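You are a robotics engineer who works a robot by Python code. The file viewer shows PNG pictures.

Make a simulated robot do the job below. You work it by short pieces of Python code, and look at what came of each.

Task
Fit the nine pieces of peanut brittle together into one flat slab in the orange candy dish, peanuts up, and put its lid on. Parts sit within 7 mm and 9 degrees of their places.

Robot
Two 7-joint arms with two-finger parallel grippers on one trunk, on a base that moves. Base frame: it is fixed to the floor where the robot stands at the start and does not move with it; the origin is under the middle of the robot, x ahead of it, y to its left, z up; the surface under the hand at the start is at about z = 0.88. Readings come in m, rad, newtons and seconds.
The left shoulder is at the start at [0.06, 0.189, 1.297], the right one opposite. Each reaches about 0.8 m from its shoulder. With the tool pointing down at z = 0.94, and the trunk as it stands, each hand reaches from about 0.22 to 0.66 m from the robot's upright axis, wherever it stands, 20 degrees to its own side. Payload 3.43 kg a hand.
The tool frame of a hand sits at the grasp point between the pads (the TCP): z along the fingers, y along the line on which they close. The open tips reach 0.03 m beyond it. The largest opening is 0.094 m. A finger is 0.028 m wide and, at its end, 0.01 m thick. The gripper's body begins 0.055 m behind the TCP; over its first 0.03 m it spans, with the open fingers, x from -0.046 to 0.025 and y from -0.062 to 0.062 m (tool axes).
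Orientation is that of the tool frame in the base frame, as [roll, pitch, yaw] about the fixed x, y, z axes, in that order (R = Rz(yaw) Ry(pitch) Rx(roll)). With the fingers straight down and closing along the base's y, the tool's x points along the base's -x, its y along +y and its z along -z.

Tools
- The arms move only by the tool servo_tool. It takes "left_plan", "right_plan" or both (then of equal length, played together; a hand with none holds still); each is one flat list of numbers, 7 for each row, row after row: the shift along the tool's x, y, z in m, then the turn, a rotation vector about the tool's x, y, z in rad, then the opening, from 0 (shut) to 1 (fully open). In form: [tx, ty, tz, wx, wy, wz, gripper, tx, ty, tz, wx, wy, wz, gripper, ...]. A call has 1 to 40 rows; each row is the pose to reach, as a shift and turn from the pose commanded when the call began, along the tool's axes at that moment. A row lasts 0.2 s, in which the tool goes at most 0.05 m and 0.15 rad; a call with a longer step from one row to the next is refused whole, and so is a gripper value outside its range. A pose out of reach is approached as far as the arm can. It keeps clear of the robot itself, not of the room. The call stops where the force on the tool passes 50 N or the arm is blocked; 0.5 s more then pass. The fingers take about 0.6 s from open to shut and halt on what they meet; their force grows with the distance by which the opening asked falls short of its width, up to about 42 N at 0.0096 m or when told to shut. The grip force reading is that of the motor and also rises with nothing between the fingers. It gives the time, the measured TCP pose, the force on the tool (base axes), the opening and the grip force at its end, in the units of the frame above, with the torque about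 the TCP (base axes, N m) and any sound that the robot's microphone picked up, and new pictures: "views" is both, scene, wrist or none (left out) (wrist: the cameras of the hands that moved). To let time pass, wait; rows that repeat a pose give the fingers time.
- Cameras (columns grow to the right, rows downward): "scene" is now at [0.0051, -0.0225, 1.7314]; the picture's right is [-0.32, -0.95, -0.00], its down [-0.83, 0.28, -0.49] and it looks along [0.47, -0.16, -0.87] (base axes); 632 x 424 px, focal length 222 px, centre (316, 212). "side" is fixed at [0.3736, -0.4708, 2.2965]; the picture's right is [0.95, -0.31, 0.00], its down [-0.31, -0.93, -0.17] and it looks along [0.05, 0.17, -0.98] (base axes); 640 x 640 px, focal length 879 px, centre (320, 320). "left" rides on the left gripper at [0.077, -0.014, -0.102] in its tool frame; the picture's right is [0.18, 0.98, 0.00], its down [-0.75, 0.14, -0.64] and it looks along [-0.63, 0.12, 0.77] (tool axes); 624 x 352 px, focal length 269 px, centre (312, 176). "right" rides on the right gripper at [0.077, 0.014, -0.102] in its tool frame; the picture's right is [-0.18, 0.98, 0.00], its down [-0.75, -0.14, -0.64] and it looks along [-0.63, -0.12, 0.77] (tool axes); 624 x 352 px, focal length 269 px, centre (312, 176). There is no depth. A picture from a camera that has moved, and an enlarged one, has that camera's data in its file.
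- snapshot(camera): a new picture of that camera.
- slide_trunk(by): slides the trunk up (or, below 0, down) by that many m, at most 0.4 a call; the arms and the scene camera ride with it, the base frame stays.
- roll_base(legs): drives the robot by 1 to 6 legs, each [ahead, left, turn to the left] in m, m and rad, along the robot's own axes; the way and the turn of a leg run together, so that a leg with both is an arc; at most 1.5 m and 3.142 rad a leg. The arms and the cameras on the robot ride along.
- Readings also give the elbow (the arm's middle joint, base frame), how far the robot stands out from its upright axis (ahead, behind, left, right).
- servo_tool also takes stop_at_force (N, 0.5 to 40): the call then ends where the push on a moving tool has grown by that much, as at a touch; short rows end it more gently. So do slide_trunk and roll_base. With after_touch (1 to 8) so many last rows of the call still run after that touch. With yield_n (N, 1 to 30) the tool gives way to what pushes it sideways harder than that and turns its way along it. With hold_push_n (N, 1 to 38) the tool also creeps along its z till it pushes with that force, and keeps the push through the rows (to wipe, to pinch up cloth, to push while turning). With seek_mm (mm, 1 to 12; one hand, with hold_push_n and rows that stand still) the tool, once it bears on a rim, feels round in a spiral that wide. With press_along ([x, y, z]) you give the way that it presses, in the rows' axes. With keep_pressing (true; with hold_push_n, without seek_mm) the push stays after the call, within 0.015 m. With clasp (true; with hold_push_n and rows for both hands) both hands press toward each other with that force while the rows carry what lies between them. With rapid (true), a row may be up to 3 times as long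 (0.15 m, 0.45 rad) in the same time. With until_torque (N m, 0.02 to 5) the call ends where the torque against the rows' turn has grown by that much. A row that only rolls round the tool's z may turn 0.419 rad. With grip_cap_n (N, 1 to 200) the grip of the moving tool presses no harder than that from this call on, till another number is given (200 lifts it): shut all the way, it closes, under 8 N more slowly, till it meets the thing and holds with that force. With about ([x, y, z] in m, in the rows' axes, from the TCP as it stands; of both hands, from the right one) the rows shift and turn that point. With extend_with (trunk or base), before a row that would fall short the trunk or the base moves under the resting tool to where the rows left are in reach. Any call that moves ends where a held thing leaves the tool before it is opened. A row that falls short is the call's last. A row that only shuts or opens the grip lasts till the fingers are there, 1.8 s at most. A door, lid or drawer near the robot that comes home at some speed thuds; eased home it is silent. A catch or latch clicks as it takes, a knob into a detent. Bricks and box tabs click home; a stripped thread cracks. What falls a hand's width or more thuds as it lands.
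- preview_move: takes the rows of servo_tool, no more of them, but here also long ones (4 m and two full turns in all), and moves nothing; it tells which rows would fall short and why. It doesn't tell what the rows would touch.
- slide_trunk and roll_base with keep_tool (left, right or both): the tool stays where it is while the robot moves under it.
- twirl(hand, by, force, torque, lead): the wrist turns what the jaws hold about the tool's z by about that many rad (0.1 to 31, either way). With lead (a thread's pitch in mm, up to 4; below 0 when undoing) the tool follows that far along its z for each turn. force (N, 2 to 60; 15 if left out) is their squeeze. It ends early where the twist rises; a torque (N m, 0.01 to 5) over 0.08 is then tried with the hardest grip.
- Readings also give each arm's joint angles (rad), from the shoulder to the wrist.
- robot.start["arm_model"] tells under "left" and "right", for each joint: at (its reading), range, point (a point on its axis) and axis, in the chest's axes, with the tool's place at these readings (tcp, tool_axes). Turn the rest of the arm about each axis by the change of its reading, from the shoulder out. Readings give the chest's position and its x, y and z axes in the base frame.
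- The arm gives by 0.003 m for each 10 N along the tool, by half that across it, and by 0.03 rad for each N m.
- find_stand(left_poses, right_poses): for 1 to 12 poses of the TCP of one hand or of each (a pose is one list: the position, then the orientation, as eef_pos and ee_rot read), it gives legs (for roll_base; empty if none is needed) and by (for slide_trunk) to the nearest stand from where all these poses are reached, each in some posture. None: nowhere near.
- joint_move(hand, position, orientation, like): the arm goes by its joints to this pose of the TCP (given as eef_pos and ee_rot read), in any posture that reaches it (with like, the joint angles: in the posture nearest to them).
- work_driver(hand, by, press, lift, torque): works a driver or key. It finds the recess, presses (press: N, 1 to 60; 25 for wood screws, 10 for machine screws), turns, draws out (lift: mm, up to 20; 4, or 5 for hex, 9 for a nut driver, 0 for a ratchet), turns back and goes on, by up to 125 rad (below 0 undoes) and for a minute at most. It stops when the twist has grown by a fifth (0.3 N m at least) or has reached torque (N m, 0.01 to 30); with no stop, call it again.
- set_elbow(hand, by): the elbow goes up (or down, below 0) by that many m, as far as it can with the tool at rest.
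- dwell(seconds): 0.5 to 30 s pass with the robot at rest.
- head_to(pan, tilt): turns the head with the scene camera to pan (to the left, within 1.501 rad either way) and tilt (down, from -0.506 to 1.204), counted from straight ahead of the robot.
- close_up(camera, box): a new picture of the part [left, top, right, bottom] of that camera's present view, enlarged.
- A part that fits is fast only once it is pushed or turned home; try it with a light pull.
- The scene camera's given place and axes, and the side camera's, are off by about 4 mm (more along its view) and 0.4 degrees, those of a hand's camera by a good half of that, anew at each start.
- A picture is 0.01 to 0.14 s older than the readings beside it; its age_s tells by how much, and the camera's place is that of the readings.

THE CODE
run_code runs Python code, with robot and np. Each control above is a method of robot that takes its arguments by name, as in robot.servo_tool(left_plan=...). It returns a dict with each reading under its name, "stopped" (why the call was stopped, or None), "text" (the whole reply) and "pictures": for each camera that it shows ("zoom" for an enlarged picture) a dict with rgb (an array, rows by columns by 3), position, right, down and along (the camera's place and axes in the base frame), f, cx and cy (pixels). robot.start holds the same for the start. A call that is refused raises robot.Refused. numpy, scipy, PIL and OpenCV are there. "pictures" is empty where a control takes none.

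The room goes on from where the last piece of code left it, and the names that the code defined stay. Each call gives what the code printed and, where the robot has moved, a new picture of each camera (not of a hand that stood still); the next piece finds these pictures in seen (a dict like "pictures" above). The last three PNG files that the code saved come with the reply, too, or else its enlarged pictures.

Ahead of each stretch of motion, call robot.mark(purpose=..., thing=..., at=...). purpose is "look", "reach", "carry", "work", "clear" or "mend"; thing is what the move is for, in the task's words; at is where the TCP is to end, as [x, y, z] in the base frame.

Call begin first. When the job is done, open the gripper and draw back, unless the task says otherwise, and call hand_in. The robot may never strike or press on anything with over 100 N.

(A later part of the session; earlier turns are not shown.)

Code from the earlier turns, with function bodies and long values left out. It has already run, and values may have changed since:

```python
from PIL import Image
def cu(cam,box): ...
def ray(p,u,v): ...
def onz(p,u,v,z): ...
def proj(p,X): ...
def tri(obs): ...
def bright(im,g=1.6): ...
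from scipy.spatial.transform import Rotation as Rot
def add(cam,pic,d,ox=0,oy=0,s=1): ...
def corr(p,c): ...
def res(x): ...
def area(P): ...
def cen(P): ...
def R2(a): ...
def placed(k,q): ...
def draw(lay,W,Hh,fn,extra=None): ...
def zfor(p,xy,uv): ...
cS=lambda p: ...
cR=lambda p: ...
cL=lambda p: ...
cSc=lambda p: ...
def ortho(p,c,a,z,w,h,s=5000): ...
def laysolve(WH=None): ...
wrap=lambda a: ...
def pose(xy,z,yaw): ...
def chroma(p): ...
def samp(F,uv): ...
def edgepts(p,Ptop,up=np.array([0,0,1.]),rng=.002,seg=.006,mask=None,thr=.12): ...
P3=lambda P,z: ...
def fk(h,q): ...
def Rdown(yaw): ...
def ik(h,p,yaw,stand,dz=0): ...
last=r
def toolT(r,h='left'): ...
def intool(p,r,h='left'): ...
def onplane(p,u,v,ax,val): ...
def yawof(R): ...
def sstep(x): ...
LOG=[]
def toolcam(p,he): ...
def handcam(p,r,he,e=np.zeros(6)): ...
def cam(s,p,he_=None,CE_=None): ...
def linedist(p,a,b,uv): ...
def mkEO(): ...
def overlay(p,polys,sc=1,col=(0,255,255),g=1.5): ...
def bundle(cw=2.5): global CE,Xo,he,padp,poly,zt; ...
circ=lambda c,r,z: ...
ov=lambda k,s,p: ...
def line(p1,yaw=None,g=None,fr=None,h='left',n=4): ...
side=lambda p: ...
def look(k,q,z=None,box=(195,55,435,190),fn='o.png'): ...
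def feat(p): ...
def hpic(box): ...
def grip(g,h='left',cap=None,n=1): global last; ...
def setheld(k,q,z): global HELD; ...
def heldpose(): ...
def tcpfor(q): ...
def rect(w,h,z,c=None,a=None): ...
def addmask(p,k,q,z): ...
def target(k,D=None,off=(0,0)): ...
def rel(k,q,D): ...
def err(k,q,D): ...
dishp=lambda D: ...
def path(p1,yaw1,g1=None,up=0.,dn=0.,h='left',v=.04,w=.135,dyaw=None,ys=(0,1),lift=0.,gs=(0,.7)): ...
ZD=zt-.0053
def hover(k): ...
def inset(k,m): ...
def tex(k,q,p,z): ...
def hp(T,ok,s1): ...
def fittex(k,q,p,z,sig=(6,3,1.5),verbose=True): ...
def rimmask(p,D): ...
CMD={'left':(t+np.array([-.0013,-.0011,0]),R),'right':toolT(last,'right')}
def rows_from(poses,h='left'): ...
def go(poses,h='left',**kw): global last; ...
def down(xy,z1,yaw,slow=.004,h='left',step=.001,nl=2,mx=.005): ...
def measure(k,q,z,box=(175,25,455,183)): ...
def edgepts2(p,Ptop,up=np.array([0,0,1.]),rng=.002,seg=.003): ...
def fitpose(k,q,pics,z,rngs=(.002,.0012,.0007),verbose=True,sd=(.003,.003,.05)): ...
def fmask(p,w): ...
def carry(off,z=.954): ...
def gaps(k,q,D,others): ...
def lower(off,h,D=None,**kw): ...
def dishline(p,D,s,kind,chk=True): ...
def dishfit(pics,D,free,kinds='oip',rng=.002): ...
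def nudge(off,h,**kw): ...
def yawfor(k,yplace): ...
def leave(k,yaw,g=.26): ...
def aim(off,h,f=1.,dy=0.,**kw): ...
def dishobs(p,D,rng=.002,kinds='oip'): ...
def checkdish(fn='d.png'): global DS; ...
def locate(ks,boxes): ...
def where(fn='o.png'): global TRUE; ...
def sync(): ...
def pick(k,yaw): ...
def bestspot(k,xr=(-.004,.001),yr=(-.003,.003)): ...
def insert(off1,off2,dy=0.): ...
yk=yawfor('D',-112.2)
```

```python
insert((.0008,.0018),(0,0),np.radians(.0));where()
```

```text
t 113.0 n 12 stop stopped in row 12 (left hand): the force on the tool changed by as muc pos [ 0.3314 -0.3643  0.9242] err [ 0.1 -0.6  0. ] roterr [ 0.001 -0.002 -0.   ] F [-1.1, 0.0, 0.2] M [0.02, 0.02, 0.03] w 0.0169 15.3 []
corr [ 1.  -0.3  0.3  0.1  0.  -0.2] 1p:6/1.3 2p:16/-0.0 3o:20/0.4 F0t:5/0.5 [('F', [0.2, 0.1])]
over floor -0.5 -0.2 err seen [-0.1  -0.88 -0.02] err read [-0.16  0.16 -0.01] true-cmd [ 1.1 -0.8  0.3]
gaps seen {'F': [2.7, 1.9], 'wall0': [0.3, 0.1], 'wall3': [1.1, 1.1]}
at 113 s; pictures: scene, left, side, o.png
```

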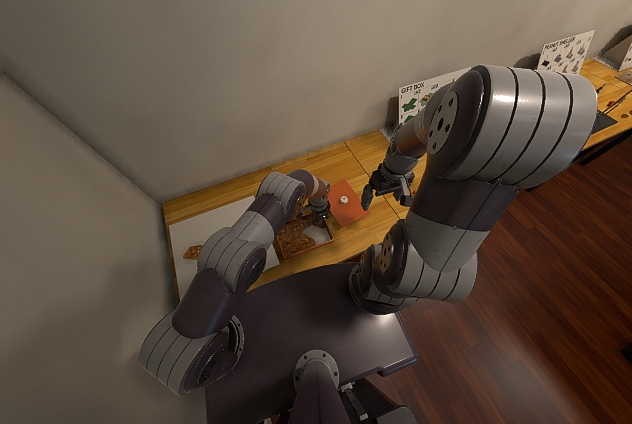

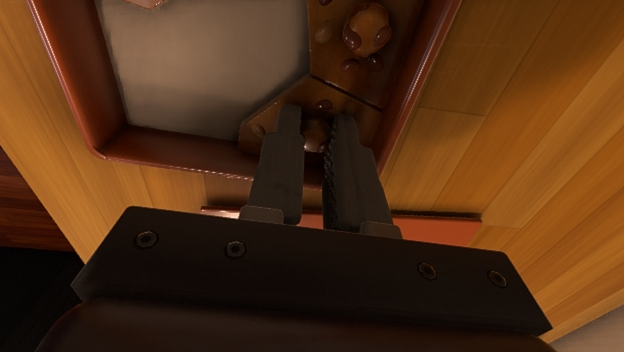

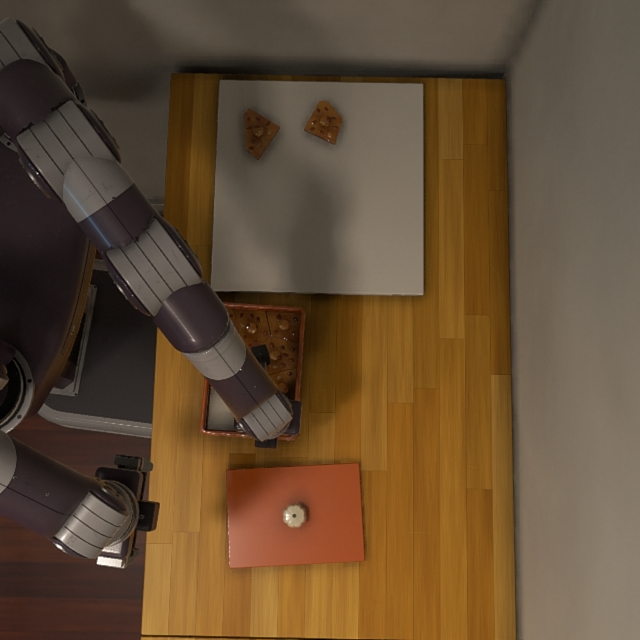

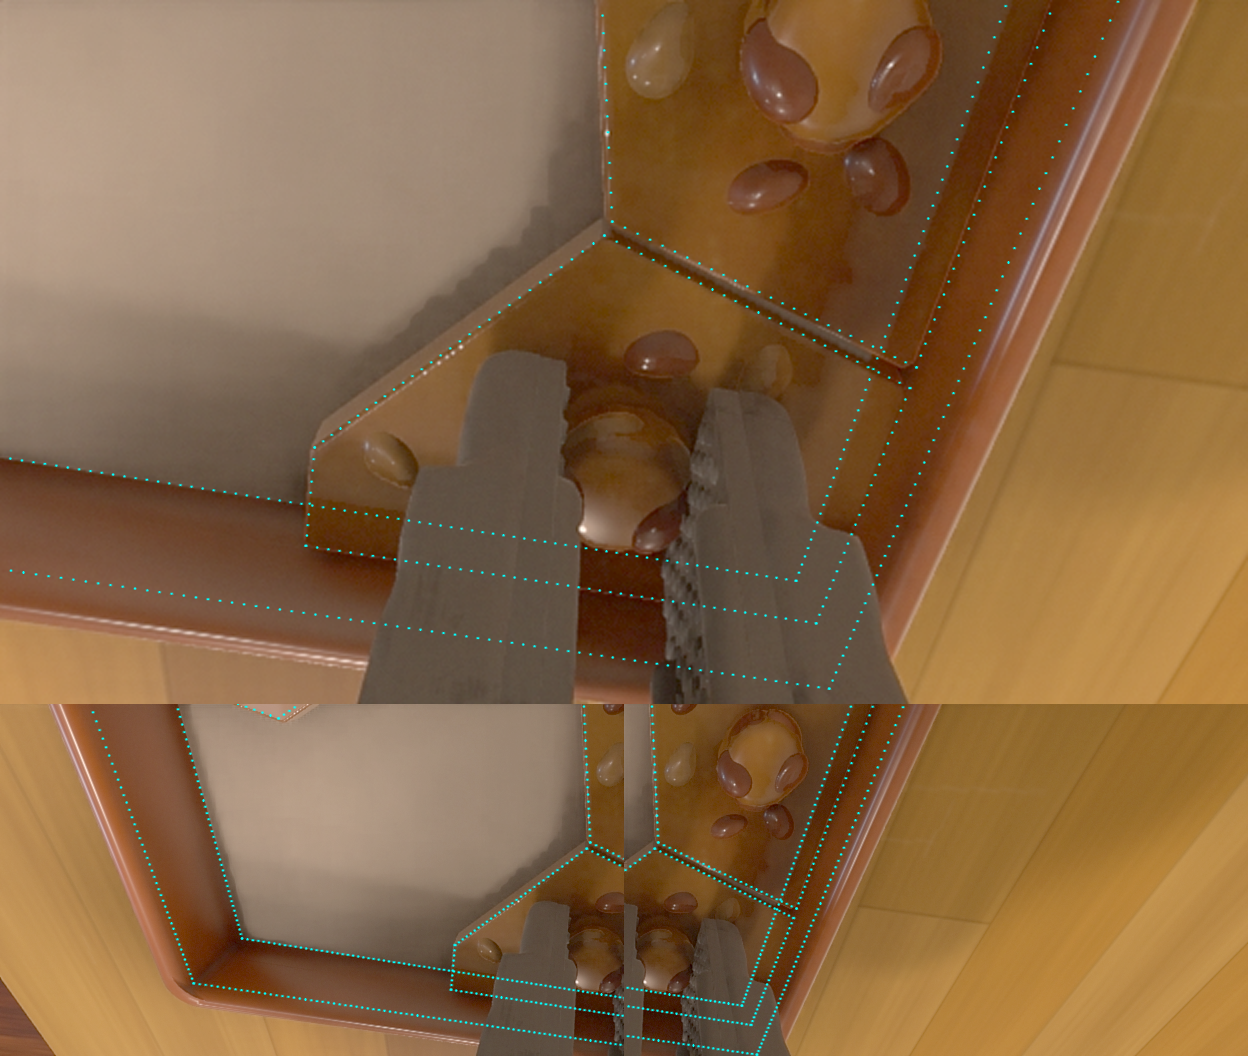

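```python
sync()
yk=yawfor('A',-112.2);leave('A',yk)
q=hover('A');checkdish()
```

```text
grip t 113.7 None [0.331, -0.3641, 0.9242] F [0.4, 0.7, 0.1] w 0.0249 0.1
t 120.0 n 26 stop  pos [0.4564 0.1042 0.9473] err [-1.4  0.7 -0.7] roterr [-0.002  0.001 -0.005] F [0.0, -0.1, 1.0] M [0.02, -0.01, 0.02] w 0.0335 0.0 []
A [0.4565 0.1042] 0.3 1s:10/0.2 2b:6/1.0 2s:8/1.9 3t:10/0.0 4t:10/0.6
  shift [-1.3  0.7]
 dishfit 0o:15/0.00 1o:35/0.00
dish [ 0.3284 -0.2786] 67.75
   I tex [-0.49 -1.08  0.7 ] 0.39
   E tex [ 0.13 -0.77  0.41] 0.78
   H tex [-0.17 -0.91 -1.06] 0.87
   G tex [ 0.09 -0.24  0.76] 0.88
   C tex [-0.08 -0.51  1.05] 0.61
   F tex [ 0.71 -0.59  0.89] 0.77
   D tex [-0.29 -1.34 -0.06] 0.7
at 120 s; pictures: scene, left, side, o.png, d.png
```

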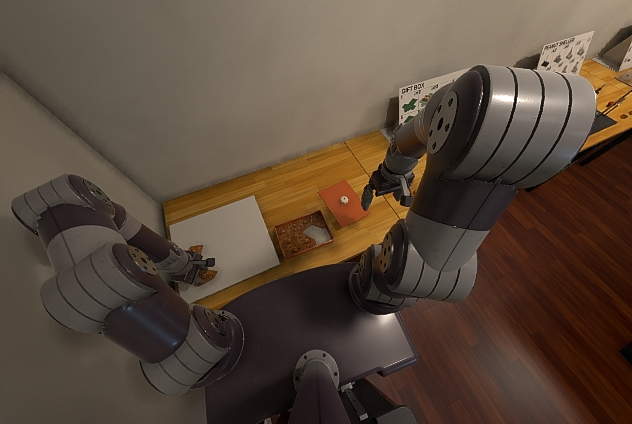

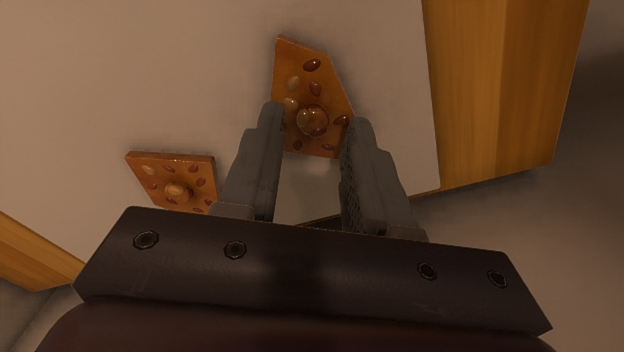

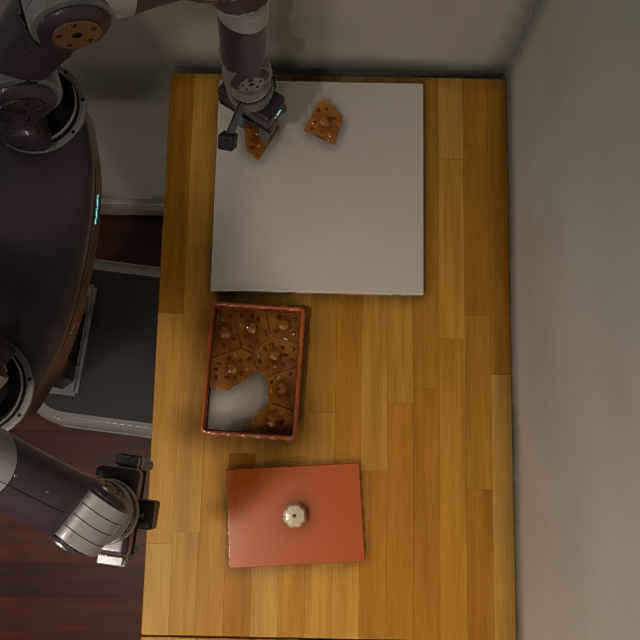

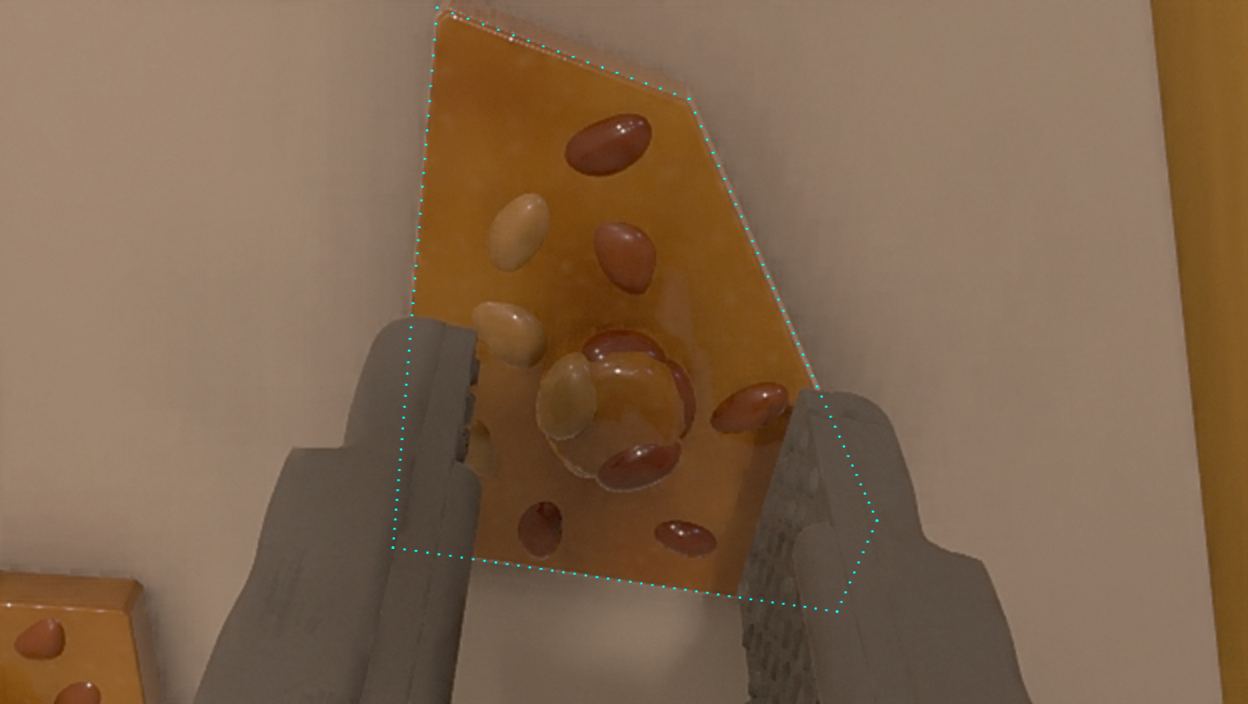

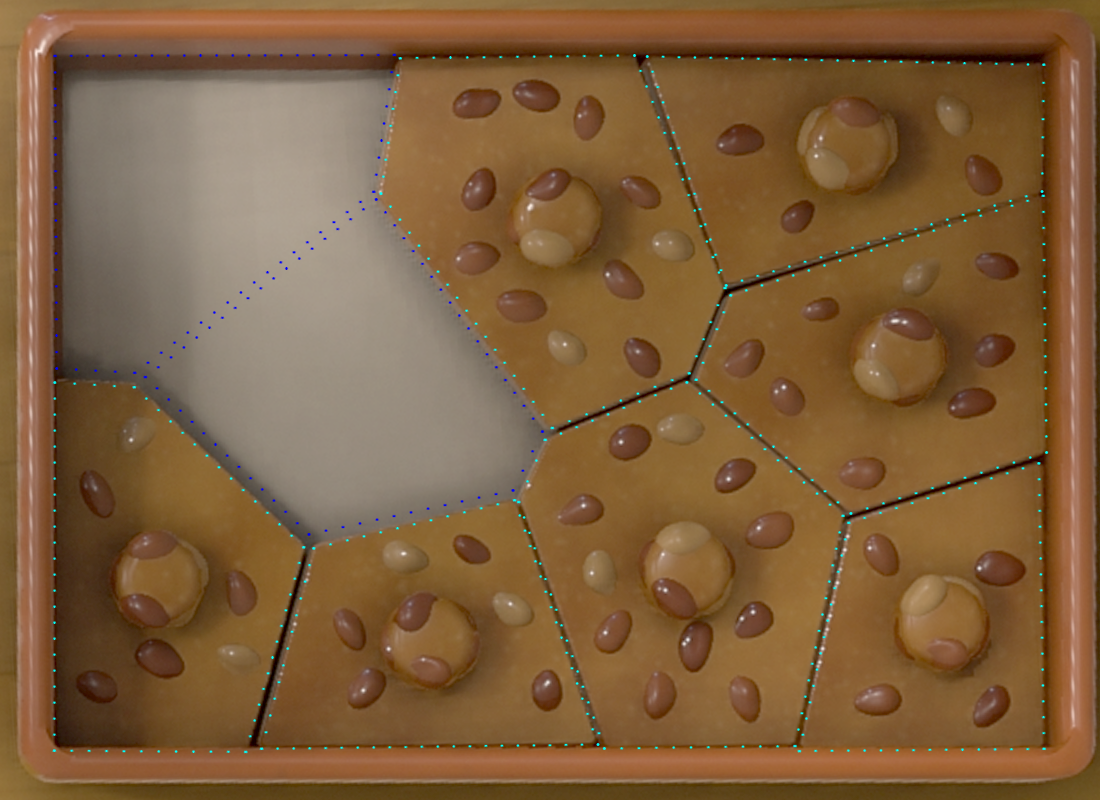

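```python
n=np.array([.327,.945])
for r in LOG[-14:]: print(r['clock'],r['left_joint angles'],r['left_elbow'],round(np.array(r['left_elbow'][:2])@n,3),r['chest position'][2])
w=side(cu('side',[60,150,180,270]));Image.fromarray(bright(w['rgb'])).save('w.png')
ps_=side(seen['side'])
for uv,z in[((105,214),0),((160,215),0),((105,200),.08),((160,200),.08),((172,74),.88),((505,79),.88)]:
    x=onz(ps_,*uv,z);print(x.round(3),(x[:2]@n).round(3))
```

```text
81.1 [-0.632, 1.126, 0.175, 1.531, -0.016, 0.307, -0.826] [0.3139, -0.1607, 1.3772] -0.049 1.3
86.4 [0.068, 0.949, 0.288, 1.698, 0.012, 0.204, 0.869] [0.439, 0.0017, 1.4116] 0.145 1.2997
88.8 [0.066, 0.995, 0.297, 1.663, 0.01, 0.183, 0.869] [0.4455, 0.0006, 1.397] 0.146 1.2997
90.0 [0.065, 0.998, 0.295, 1.658, 0.005, 0.192, 0.876] [0.44, -0.0014, 1.3945] 0.143 1.2997
94.1 [-0.707, 1.122, 0.168, 1.339, -0.005, 0.513, 0.771] [0.2937, -0.17, 1.3783] -0.065 1.2983
97.3 [-0.696, 1.203, 0.173, 1.278, -0.005, 0.489, 0.77] [0.2958, -0.1725, 1.352] -0.066 1.2982
98.0 [-0.698, 1.203, 0.175, 1.279, -0.005, 0.489, 0.771] [0.2958, -0.1725, 1.352] -0.066 1.2983
102.4 [0.173, 1.199, 0.157, 1.18, 0.007, 0.6, -0.747] [0.469, 0.0231, 1.354] 0.175 1.3002
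104.1 [0.175, 1.251, 0.155, 1.138, 0.007, 0.595, -0.749] [0.4723, 0.0229, 1.3399] 0.176 1.3002
105.3 [0.173, 1.255, 0.154, 1.134, -0.002, 0.599, -0.738] [0.4753, 0.0219, 1.3379] 0.176 1.3002
110.0 [-0.796, 1.175, 0.192, 1.154, -0.007, 0.62, -0.707] [0.2705, -0.1842, 1.3601] -0.086 1.3
113.0 [-0.791, 1.269, 0.183, 1.075, -0.005, 0.614, -0.712] [0.2716, -0.1861, 1.3304] -0.087 1.2999
113.7 [-0.792, 1.267, 0.183, 1.077, -0.005, 0.614, -0.712] [0.271, -0.1884, 1.3311] -0.089 1.3
120.0 [0.435, 0.716, 0.604, 1.881, -0.03, -0.059, 0.724] [0.4384, 0.1064, 1.4257] 0.244 1.2998
[0.045 0.379 0.   ] 0.372
[0.186 0.329 0.   ] 0.371
[0.067 0.386 0.08 ] 0.386
[0.204 0.34  0.08 ] 0.388
[0.35  0.259 0.88 ] 0.359
[0.893 0.069 0.88 ] 0.358
at 120 s; pictures: w.png
```

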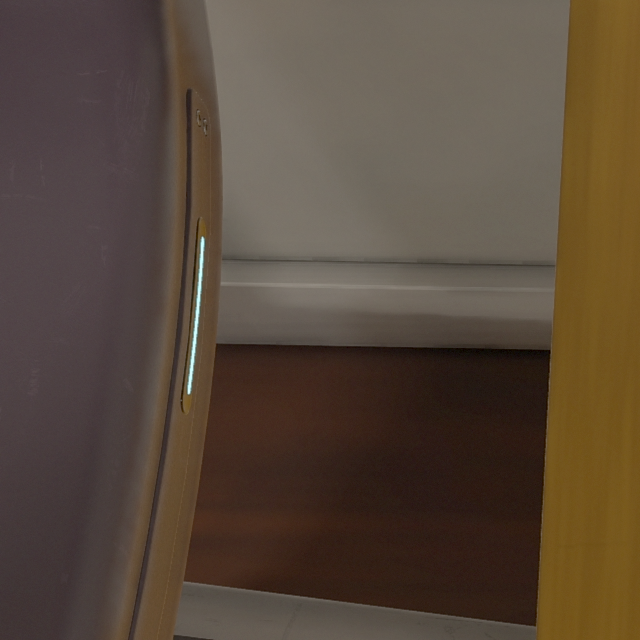

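```python
pick('A',yk)
carry((.0006,-.001));where()
```

```text
A [0.4565 0.1042] 0.3 1s:10/0.4 2b:8/0.5 2s:8/1.7 3t:10/0.2 4t:10/0.5
corr [ 0.8 -0.9  0.9  0.8 -0.4  1.7] true [0.4572 0.1033 0.9482] dz 0.0498 A1s:20/-0.6 A2b:21/0.3 A2s:21/1.5 A3t:20/-0.0 A4t:42/0.0 B0b:46/-0.6 B0s:25/0.8 B1t:21/-0.1 B4b:15/-0.0 B4s:15/-1.5
t 121.9 n 7 stop  pos [0.4572 0.1041 0.9303] err [-0.6  0.6  0.1] roterr [-0.001  0.002  0.005] F [0.6, 0.4, 0.0] M [0.0, 0.0, 0.01] w 0.0335 0.1 []
A [0.4573 0.104 ] 0.3 1s:7/-0.2 2b:8/0.1 2s:8/1.2 3t:7/0.0 4t:10/-0.1
knob in hand frame [ 0.  -0.1]
corr [ 0.2 -0.5  0.1  0.3 -1.4  0.6] true [0.4574 0.1036 0.9304] dz 0.032 A1s:14/-0.7 A2b:21/0.3 A2s:21/1.4 A3t:14/-0.1 A4t:42/0.0 B0b:43/-0.6 B0s:19/0.8 B1t:11/-0.1 B4b:13/-0.0 B4s:9/-1.7
grip t 123.1 None [0.4575, 0.1042, 0.9306] F [0.5, -1.4, 2.0] w 0.0169 13.4
A [0.4577 0.1046] 0.2 1s:7/-0.5 2b:8/0.1 2s:8/1.3 3t:11/-0.2 4t:3/0.0
held A [0.38 0.18] -39.1 0.032
every row is in reach
t 129.5 n 27 stop  pos [ 0.2641 -0.3249  0.9526] err [ 1.1  2.2 -1.4] roterr [-0.    -0.004  0.006] F [-0.3, 0.0, 0.0] M [0.01, 0.01, 0.0] w 0.0166 13.9 []
corr [ 0.  -1.7  2.  -0.6 -0.7 -1.6] 1o:16/0.1 D0s:5/-2.2 F0s:11/-2.0 G0t:8/0.4 G1t:9/-1.9 [('F', [-0.8, 0.2]), ('D', [-0.4, 0.4])]
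over floor 27.5 29.5 err seen [ 1.42 -1.86  0.27] err read [ 3.01 -1.15  0.36] true-cmd [0.9 0.1 0.8]
gaps seen {'D': [0.9, 1.0], 'G': [-0.2, -0.2], 'wall2': [2.7, 3.2], 'wall3': [2.3, 2.9]}
at 130 s; pictures: scene, left, side, g.png, o.png
```

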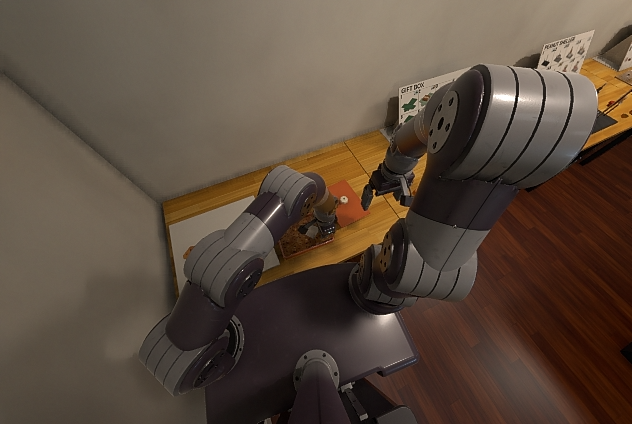

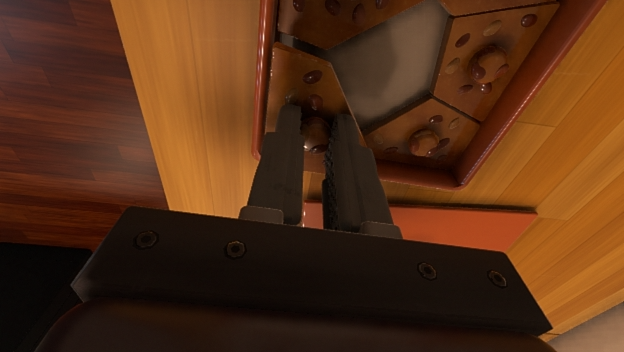

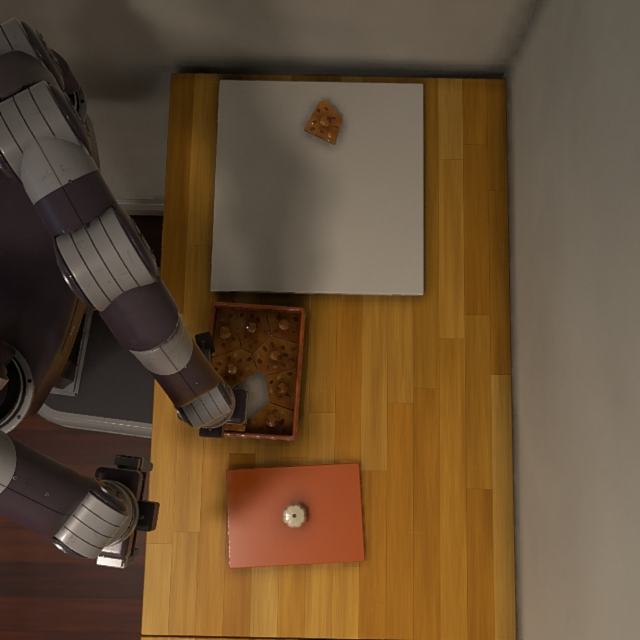

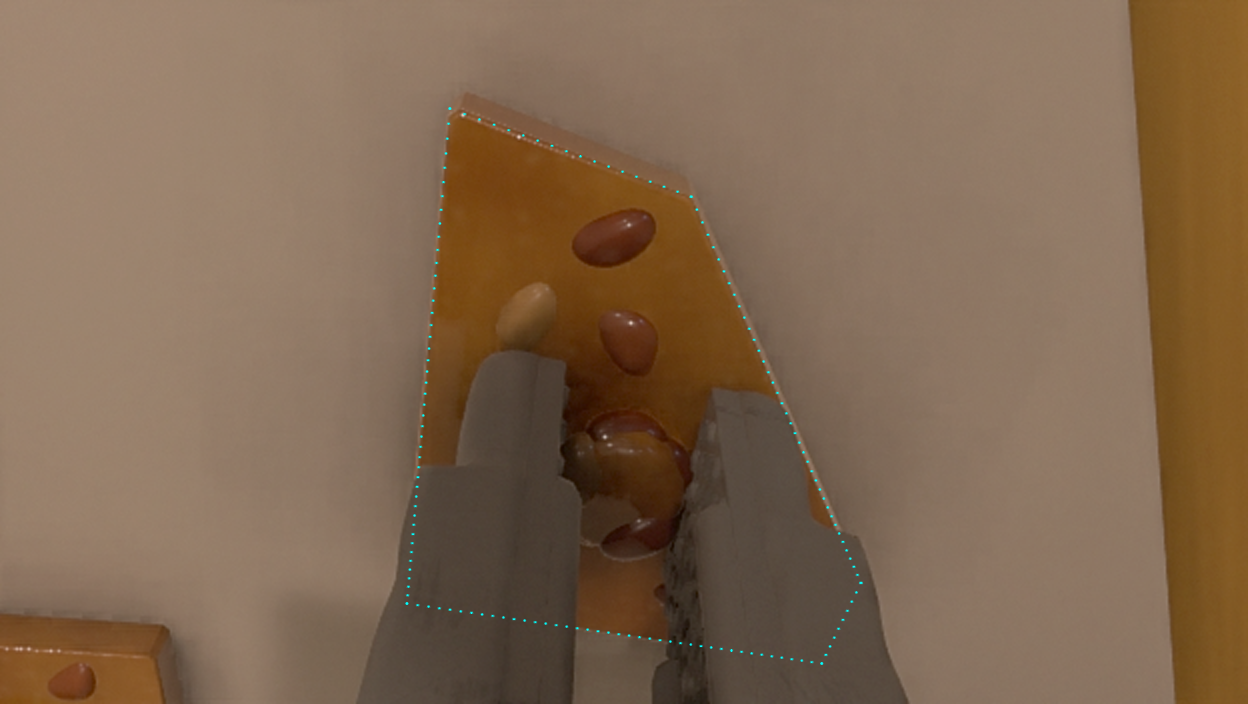

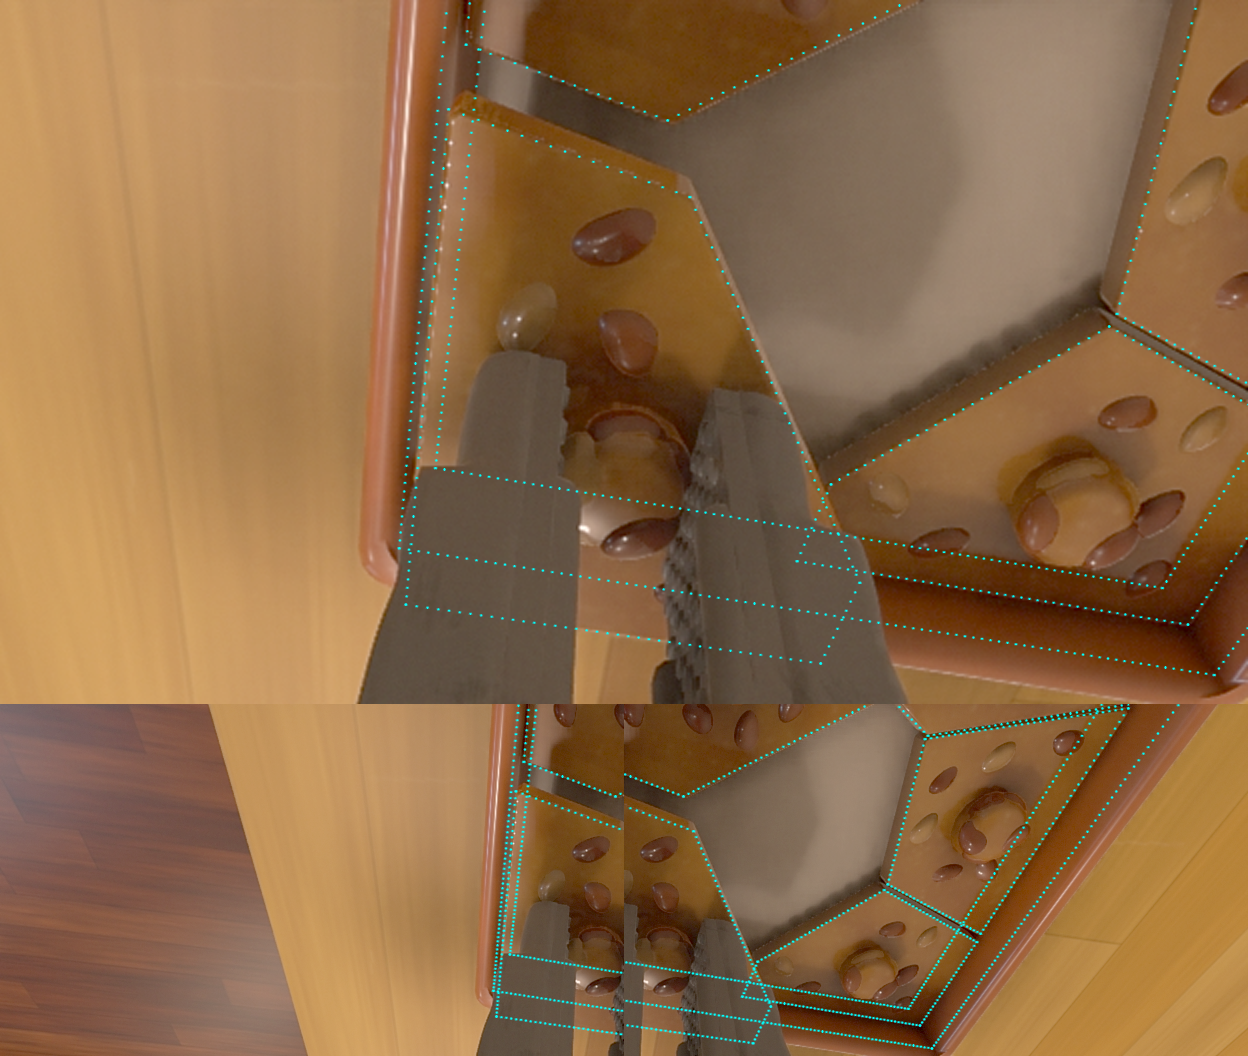

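```python
HELD['d']=HELD['d']+[-.0002,.0001]
aim((.0003,-.0008),.011,f=1,dy=np.radians(.1),slow=.002,step=.002);where()
```

```text
t 130.9 n 5 stop  pos [ 0.2619 -0.3277  0.9343] err [ 0.3 -0.2 -1.4] roterr [ 0.002 -0.004 -0.002] F [0.1, -0.6, -1.1] M [0.02, 0.03, -0.03] w 0.0166 13.3 []
corr [ 0.  -0.2  1.7 -0.7 -0.8 -0.3] 1o:18/-0.2 D0s:11/-2.1 F0s:2/-0.9 G0t:7/-0.3 G1t:10/-2.6 [('G', [0.0, 1.1]), ('F', [-0.0, -0.1]), ('D', [-0.1, 0.3])]
over floor 9.2 11.0 err seen [-0.39 -0.37 -0.17] err read [-0.21 -0.28 -0.16] true-cmd [ 0.2 -0.3  0.6]
gaps seen {'D': [2.5, 2.5], 'G': [1.8, 1.5], 'wall2': [1.5, 1.5], 'wall3': [0.7, 0.8]}
at 131 s; pictures: scene, left, side, o.png
```

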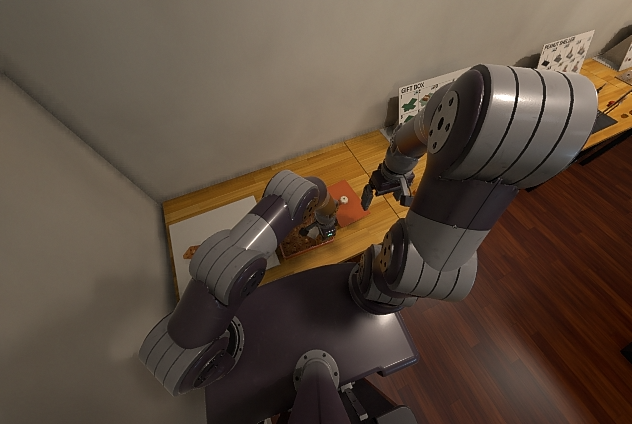

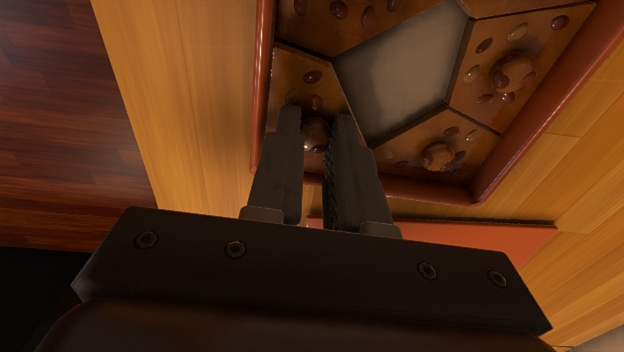

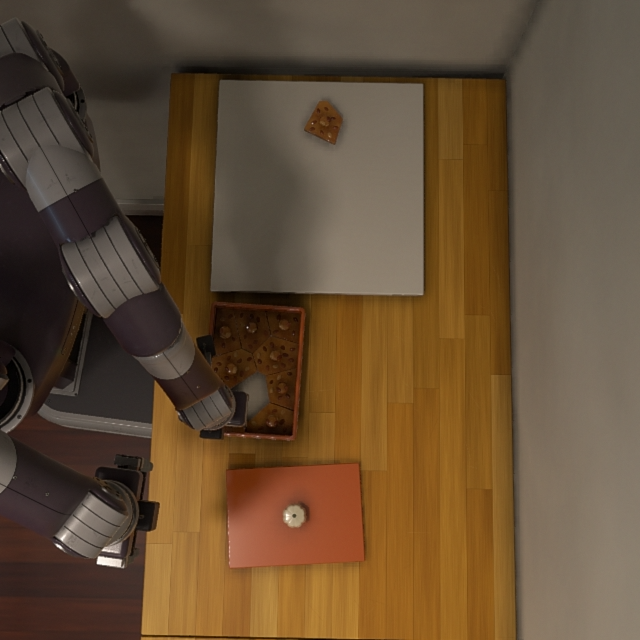

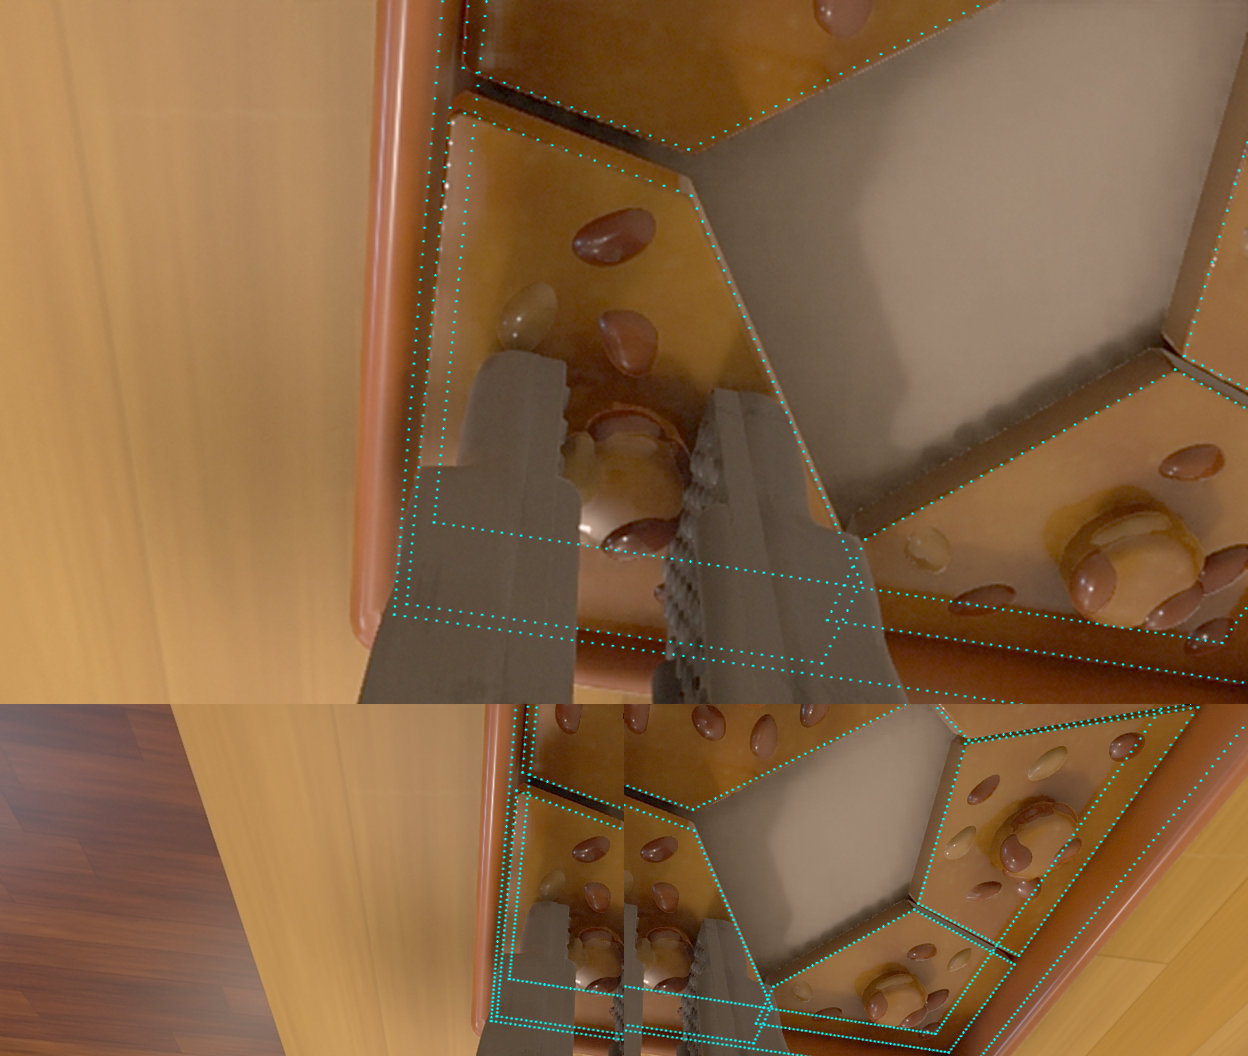

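```python
insert((-.0001,-.0003),(-.0001,.0003),0.);where()
```

```text
t 133.6 n 12 stop stopped in row 11 (left hand): the force on the tool changed by as muc pos [ 0.2613 -0.3275  0.9247] err [ 0.1 -0.5  0. ] roterr [ 0.001 -0.002 -0.004] F [0.4, -0.1, 0.0] M [0.03, 0.01, -0.01] w 0.0166 14.2 []
corr [ 0.7  0.6  1.  -0.5 -0.6  1.1] 1o:20/-0.7 D0s:12/-1.8 G1t:12/-2.3 [('G', [0.1, 1.6]), ('F', [0.2, -0.3])]
over floor -0.4 0.6 err seen [ 0.53 -0.07 -0.1 ] err read [-0.26  0.36 -0.16] true-cmd [0.8 0.2 1. ]
gaps seen {'D': [2.8, 2.8], 'G': [0.9, 0.7], 'wall2': [1.1, 1.2], 'wall3': [1.6, 1.8]}
at 134 s; pictures: scene, left, side, o.png
```

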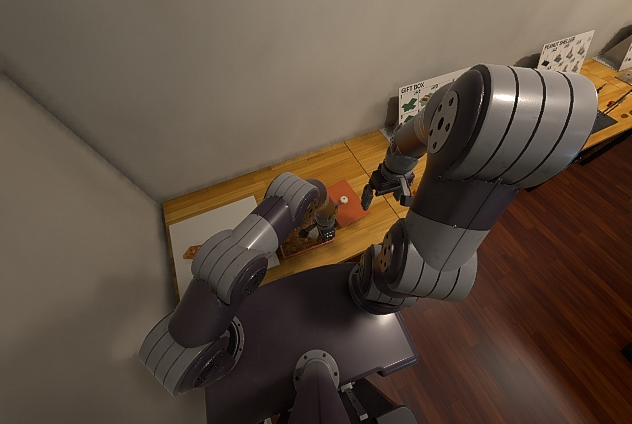

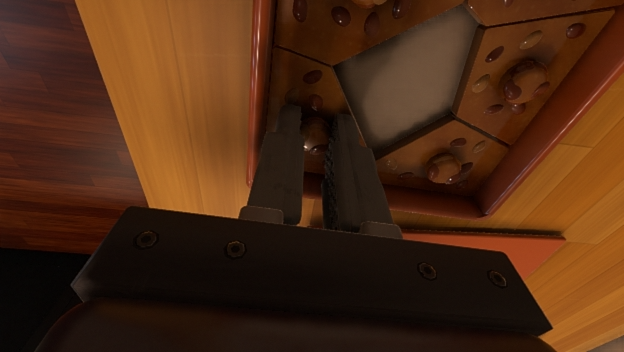

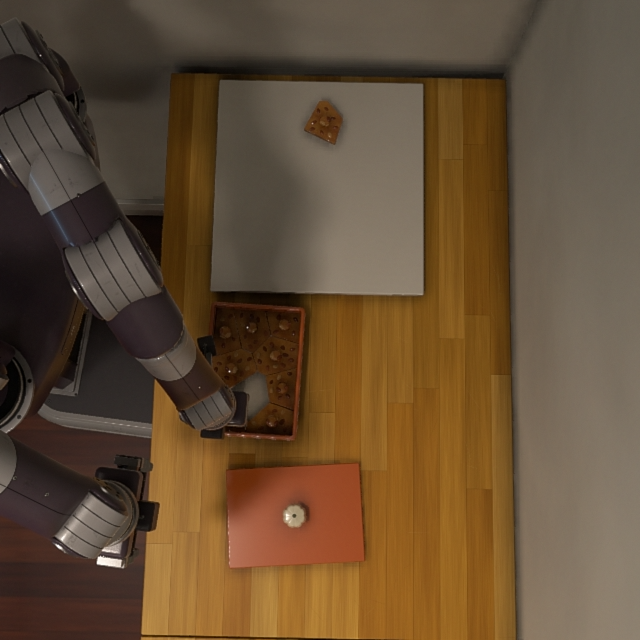

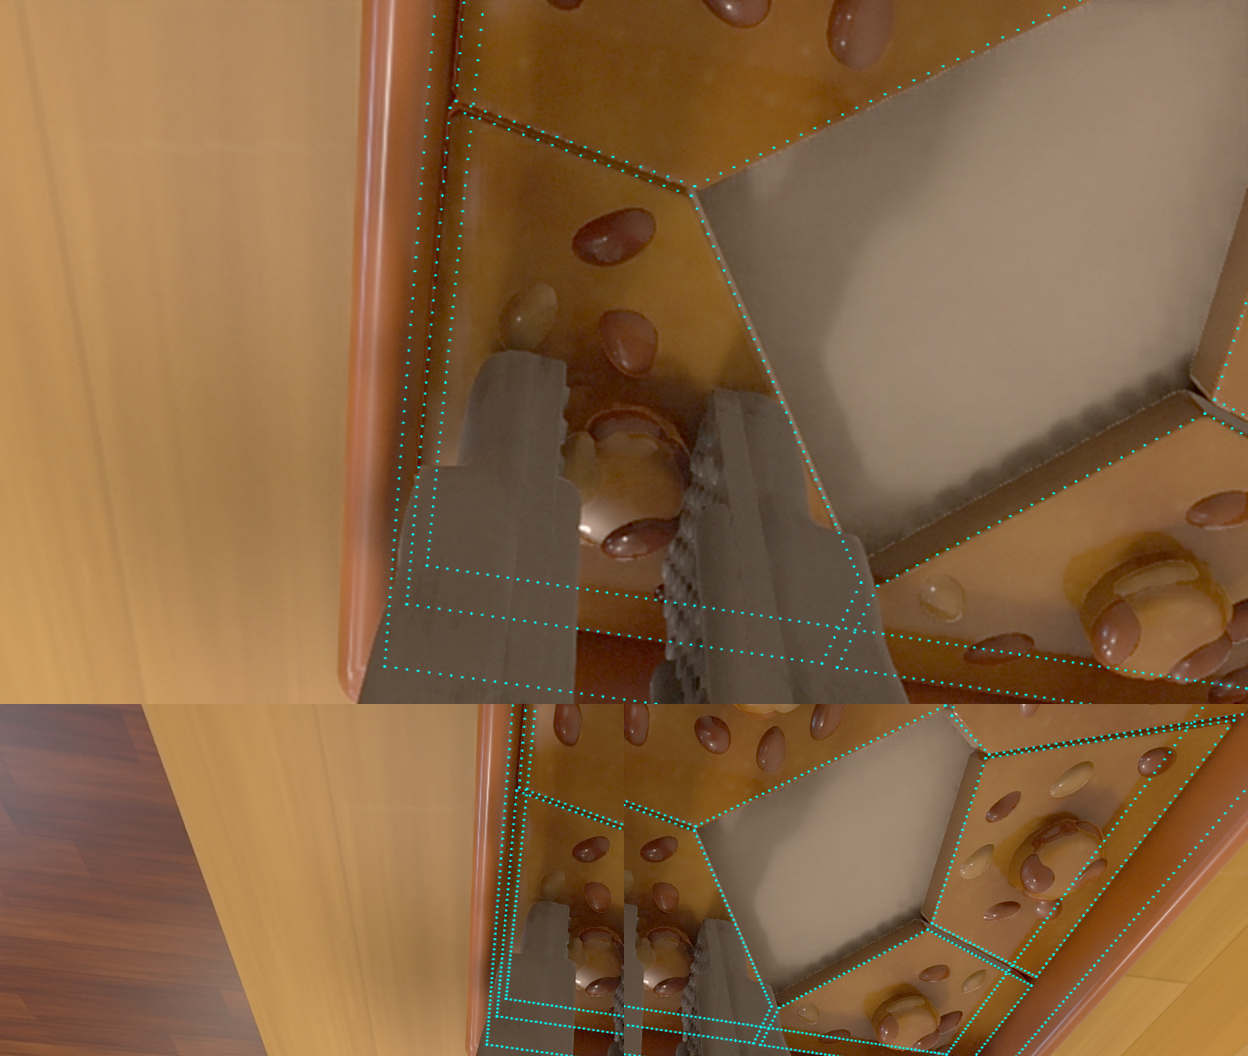

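```python
sync()
yk=yawfor('B',-72);leave('B',yk,g=.25)
q=hover('B');checkdish();bestspot('B',(-.002,.001))
```

```text
grip t 134.3 None [0.2611, -0.3278, 0.925] F [0.1, 0.3, 0.5] w 0.0239 0.1
t 139.5 n 20 stop  pos [0.5697 0.0866 0.9473] err [-1.1  0.7 -0.7] roterr [ 0.004  0.002 -0.001] F [-0.7, 0.4, 0.0] M [0.0, 0.03, -0.01] w 0.0329 0.2 []
B [0.5702 0.0858] -0.1 0t:6/0.4 1t:9/0.3 2t:1/0.5 3t:3/1.8 4b:18/0.9 4s:18/-0.5
  shift [-0.6 -0.1]
 dishfit 0o:15/0.00 1o:35/0.00
dish [ 0.3284 -0.2786] 67.75
   I tex [-0.43 -1.09  0.73] 0.37
   E tex [ 0.14 -0.76  0.42] 0.78
   H tex [-0.17 -0.89 -1.03] 0.88
   G tex [ 0.44 -0.32  0.34] 0.89
   C tex [-0.06 -0.51  1.06] 0.61
   F tex [ 0.73 -0.59  0.9 ] 0.77
   D tex [-0.28 -1.35 -0.03] 0.7
   A tex [ 0.24 -0.1  -0.34] 0.57
-2.0 -0.8 0.0 {'D': [1.1, 0.6], 'F': [2.6, 1.7], 'C': [3.5, 2.7], 'G': [4.1, 4.0], 'A': [0.6, 1.4]}
-1.0 -0.8 0.0 {'D': [1.8, 1.3], 'F': [2.4, 1.4], 'C': [2.6, 1.8], 'G': [3.3, 3.1], 'A': [1.2, 2.0]}
0.0 0.2 -0.5 {'D': [3.4, 2.6], 'F': [3.3, 2.0], 'C': [2.1, 1.2], 'G': [2.2, 1.5], 'A': [1.2, 1.5]}
1.0 0.8 0.0 {'D': [4.3, 3.8], 'F': [3.5, 2.5], 'C': [1.4, 0.6], 'G': [0.7, 0.6], 'A': [1.1, 1.9]}
at 139 s; pictures: scene, left, side, o.png, d.png
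```

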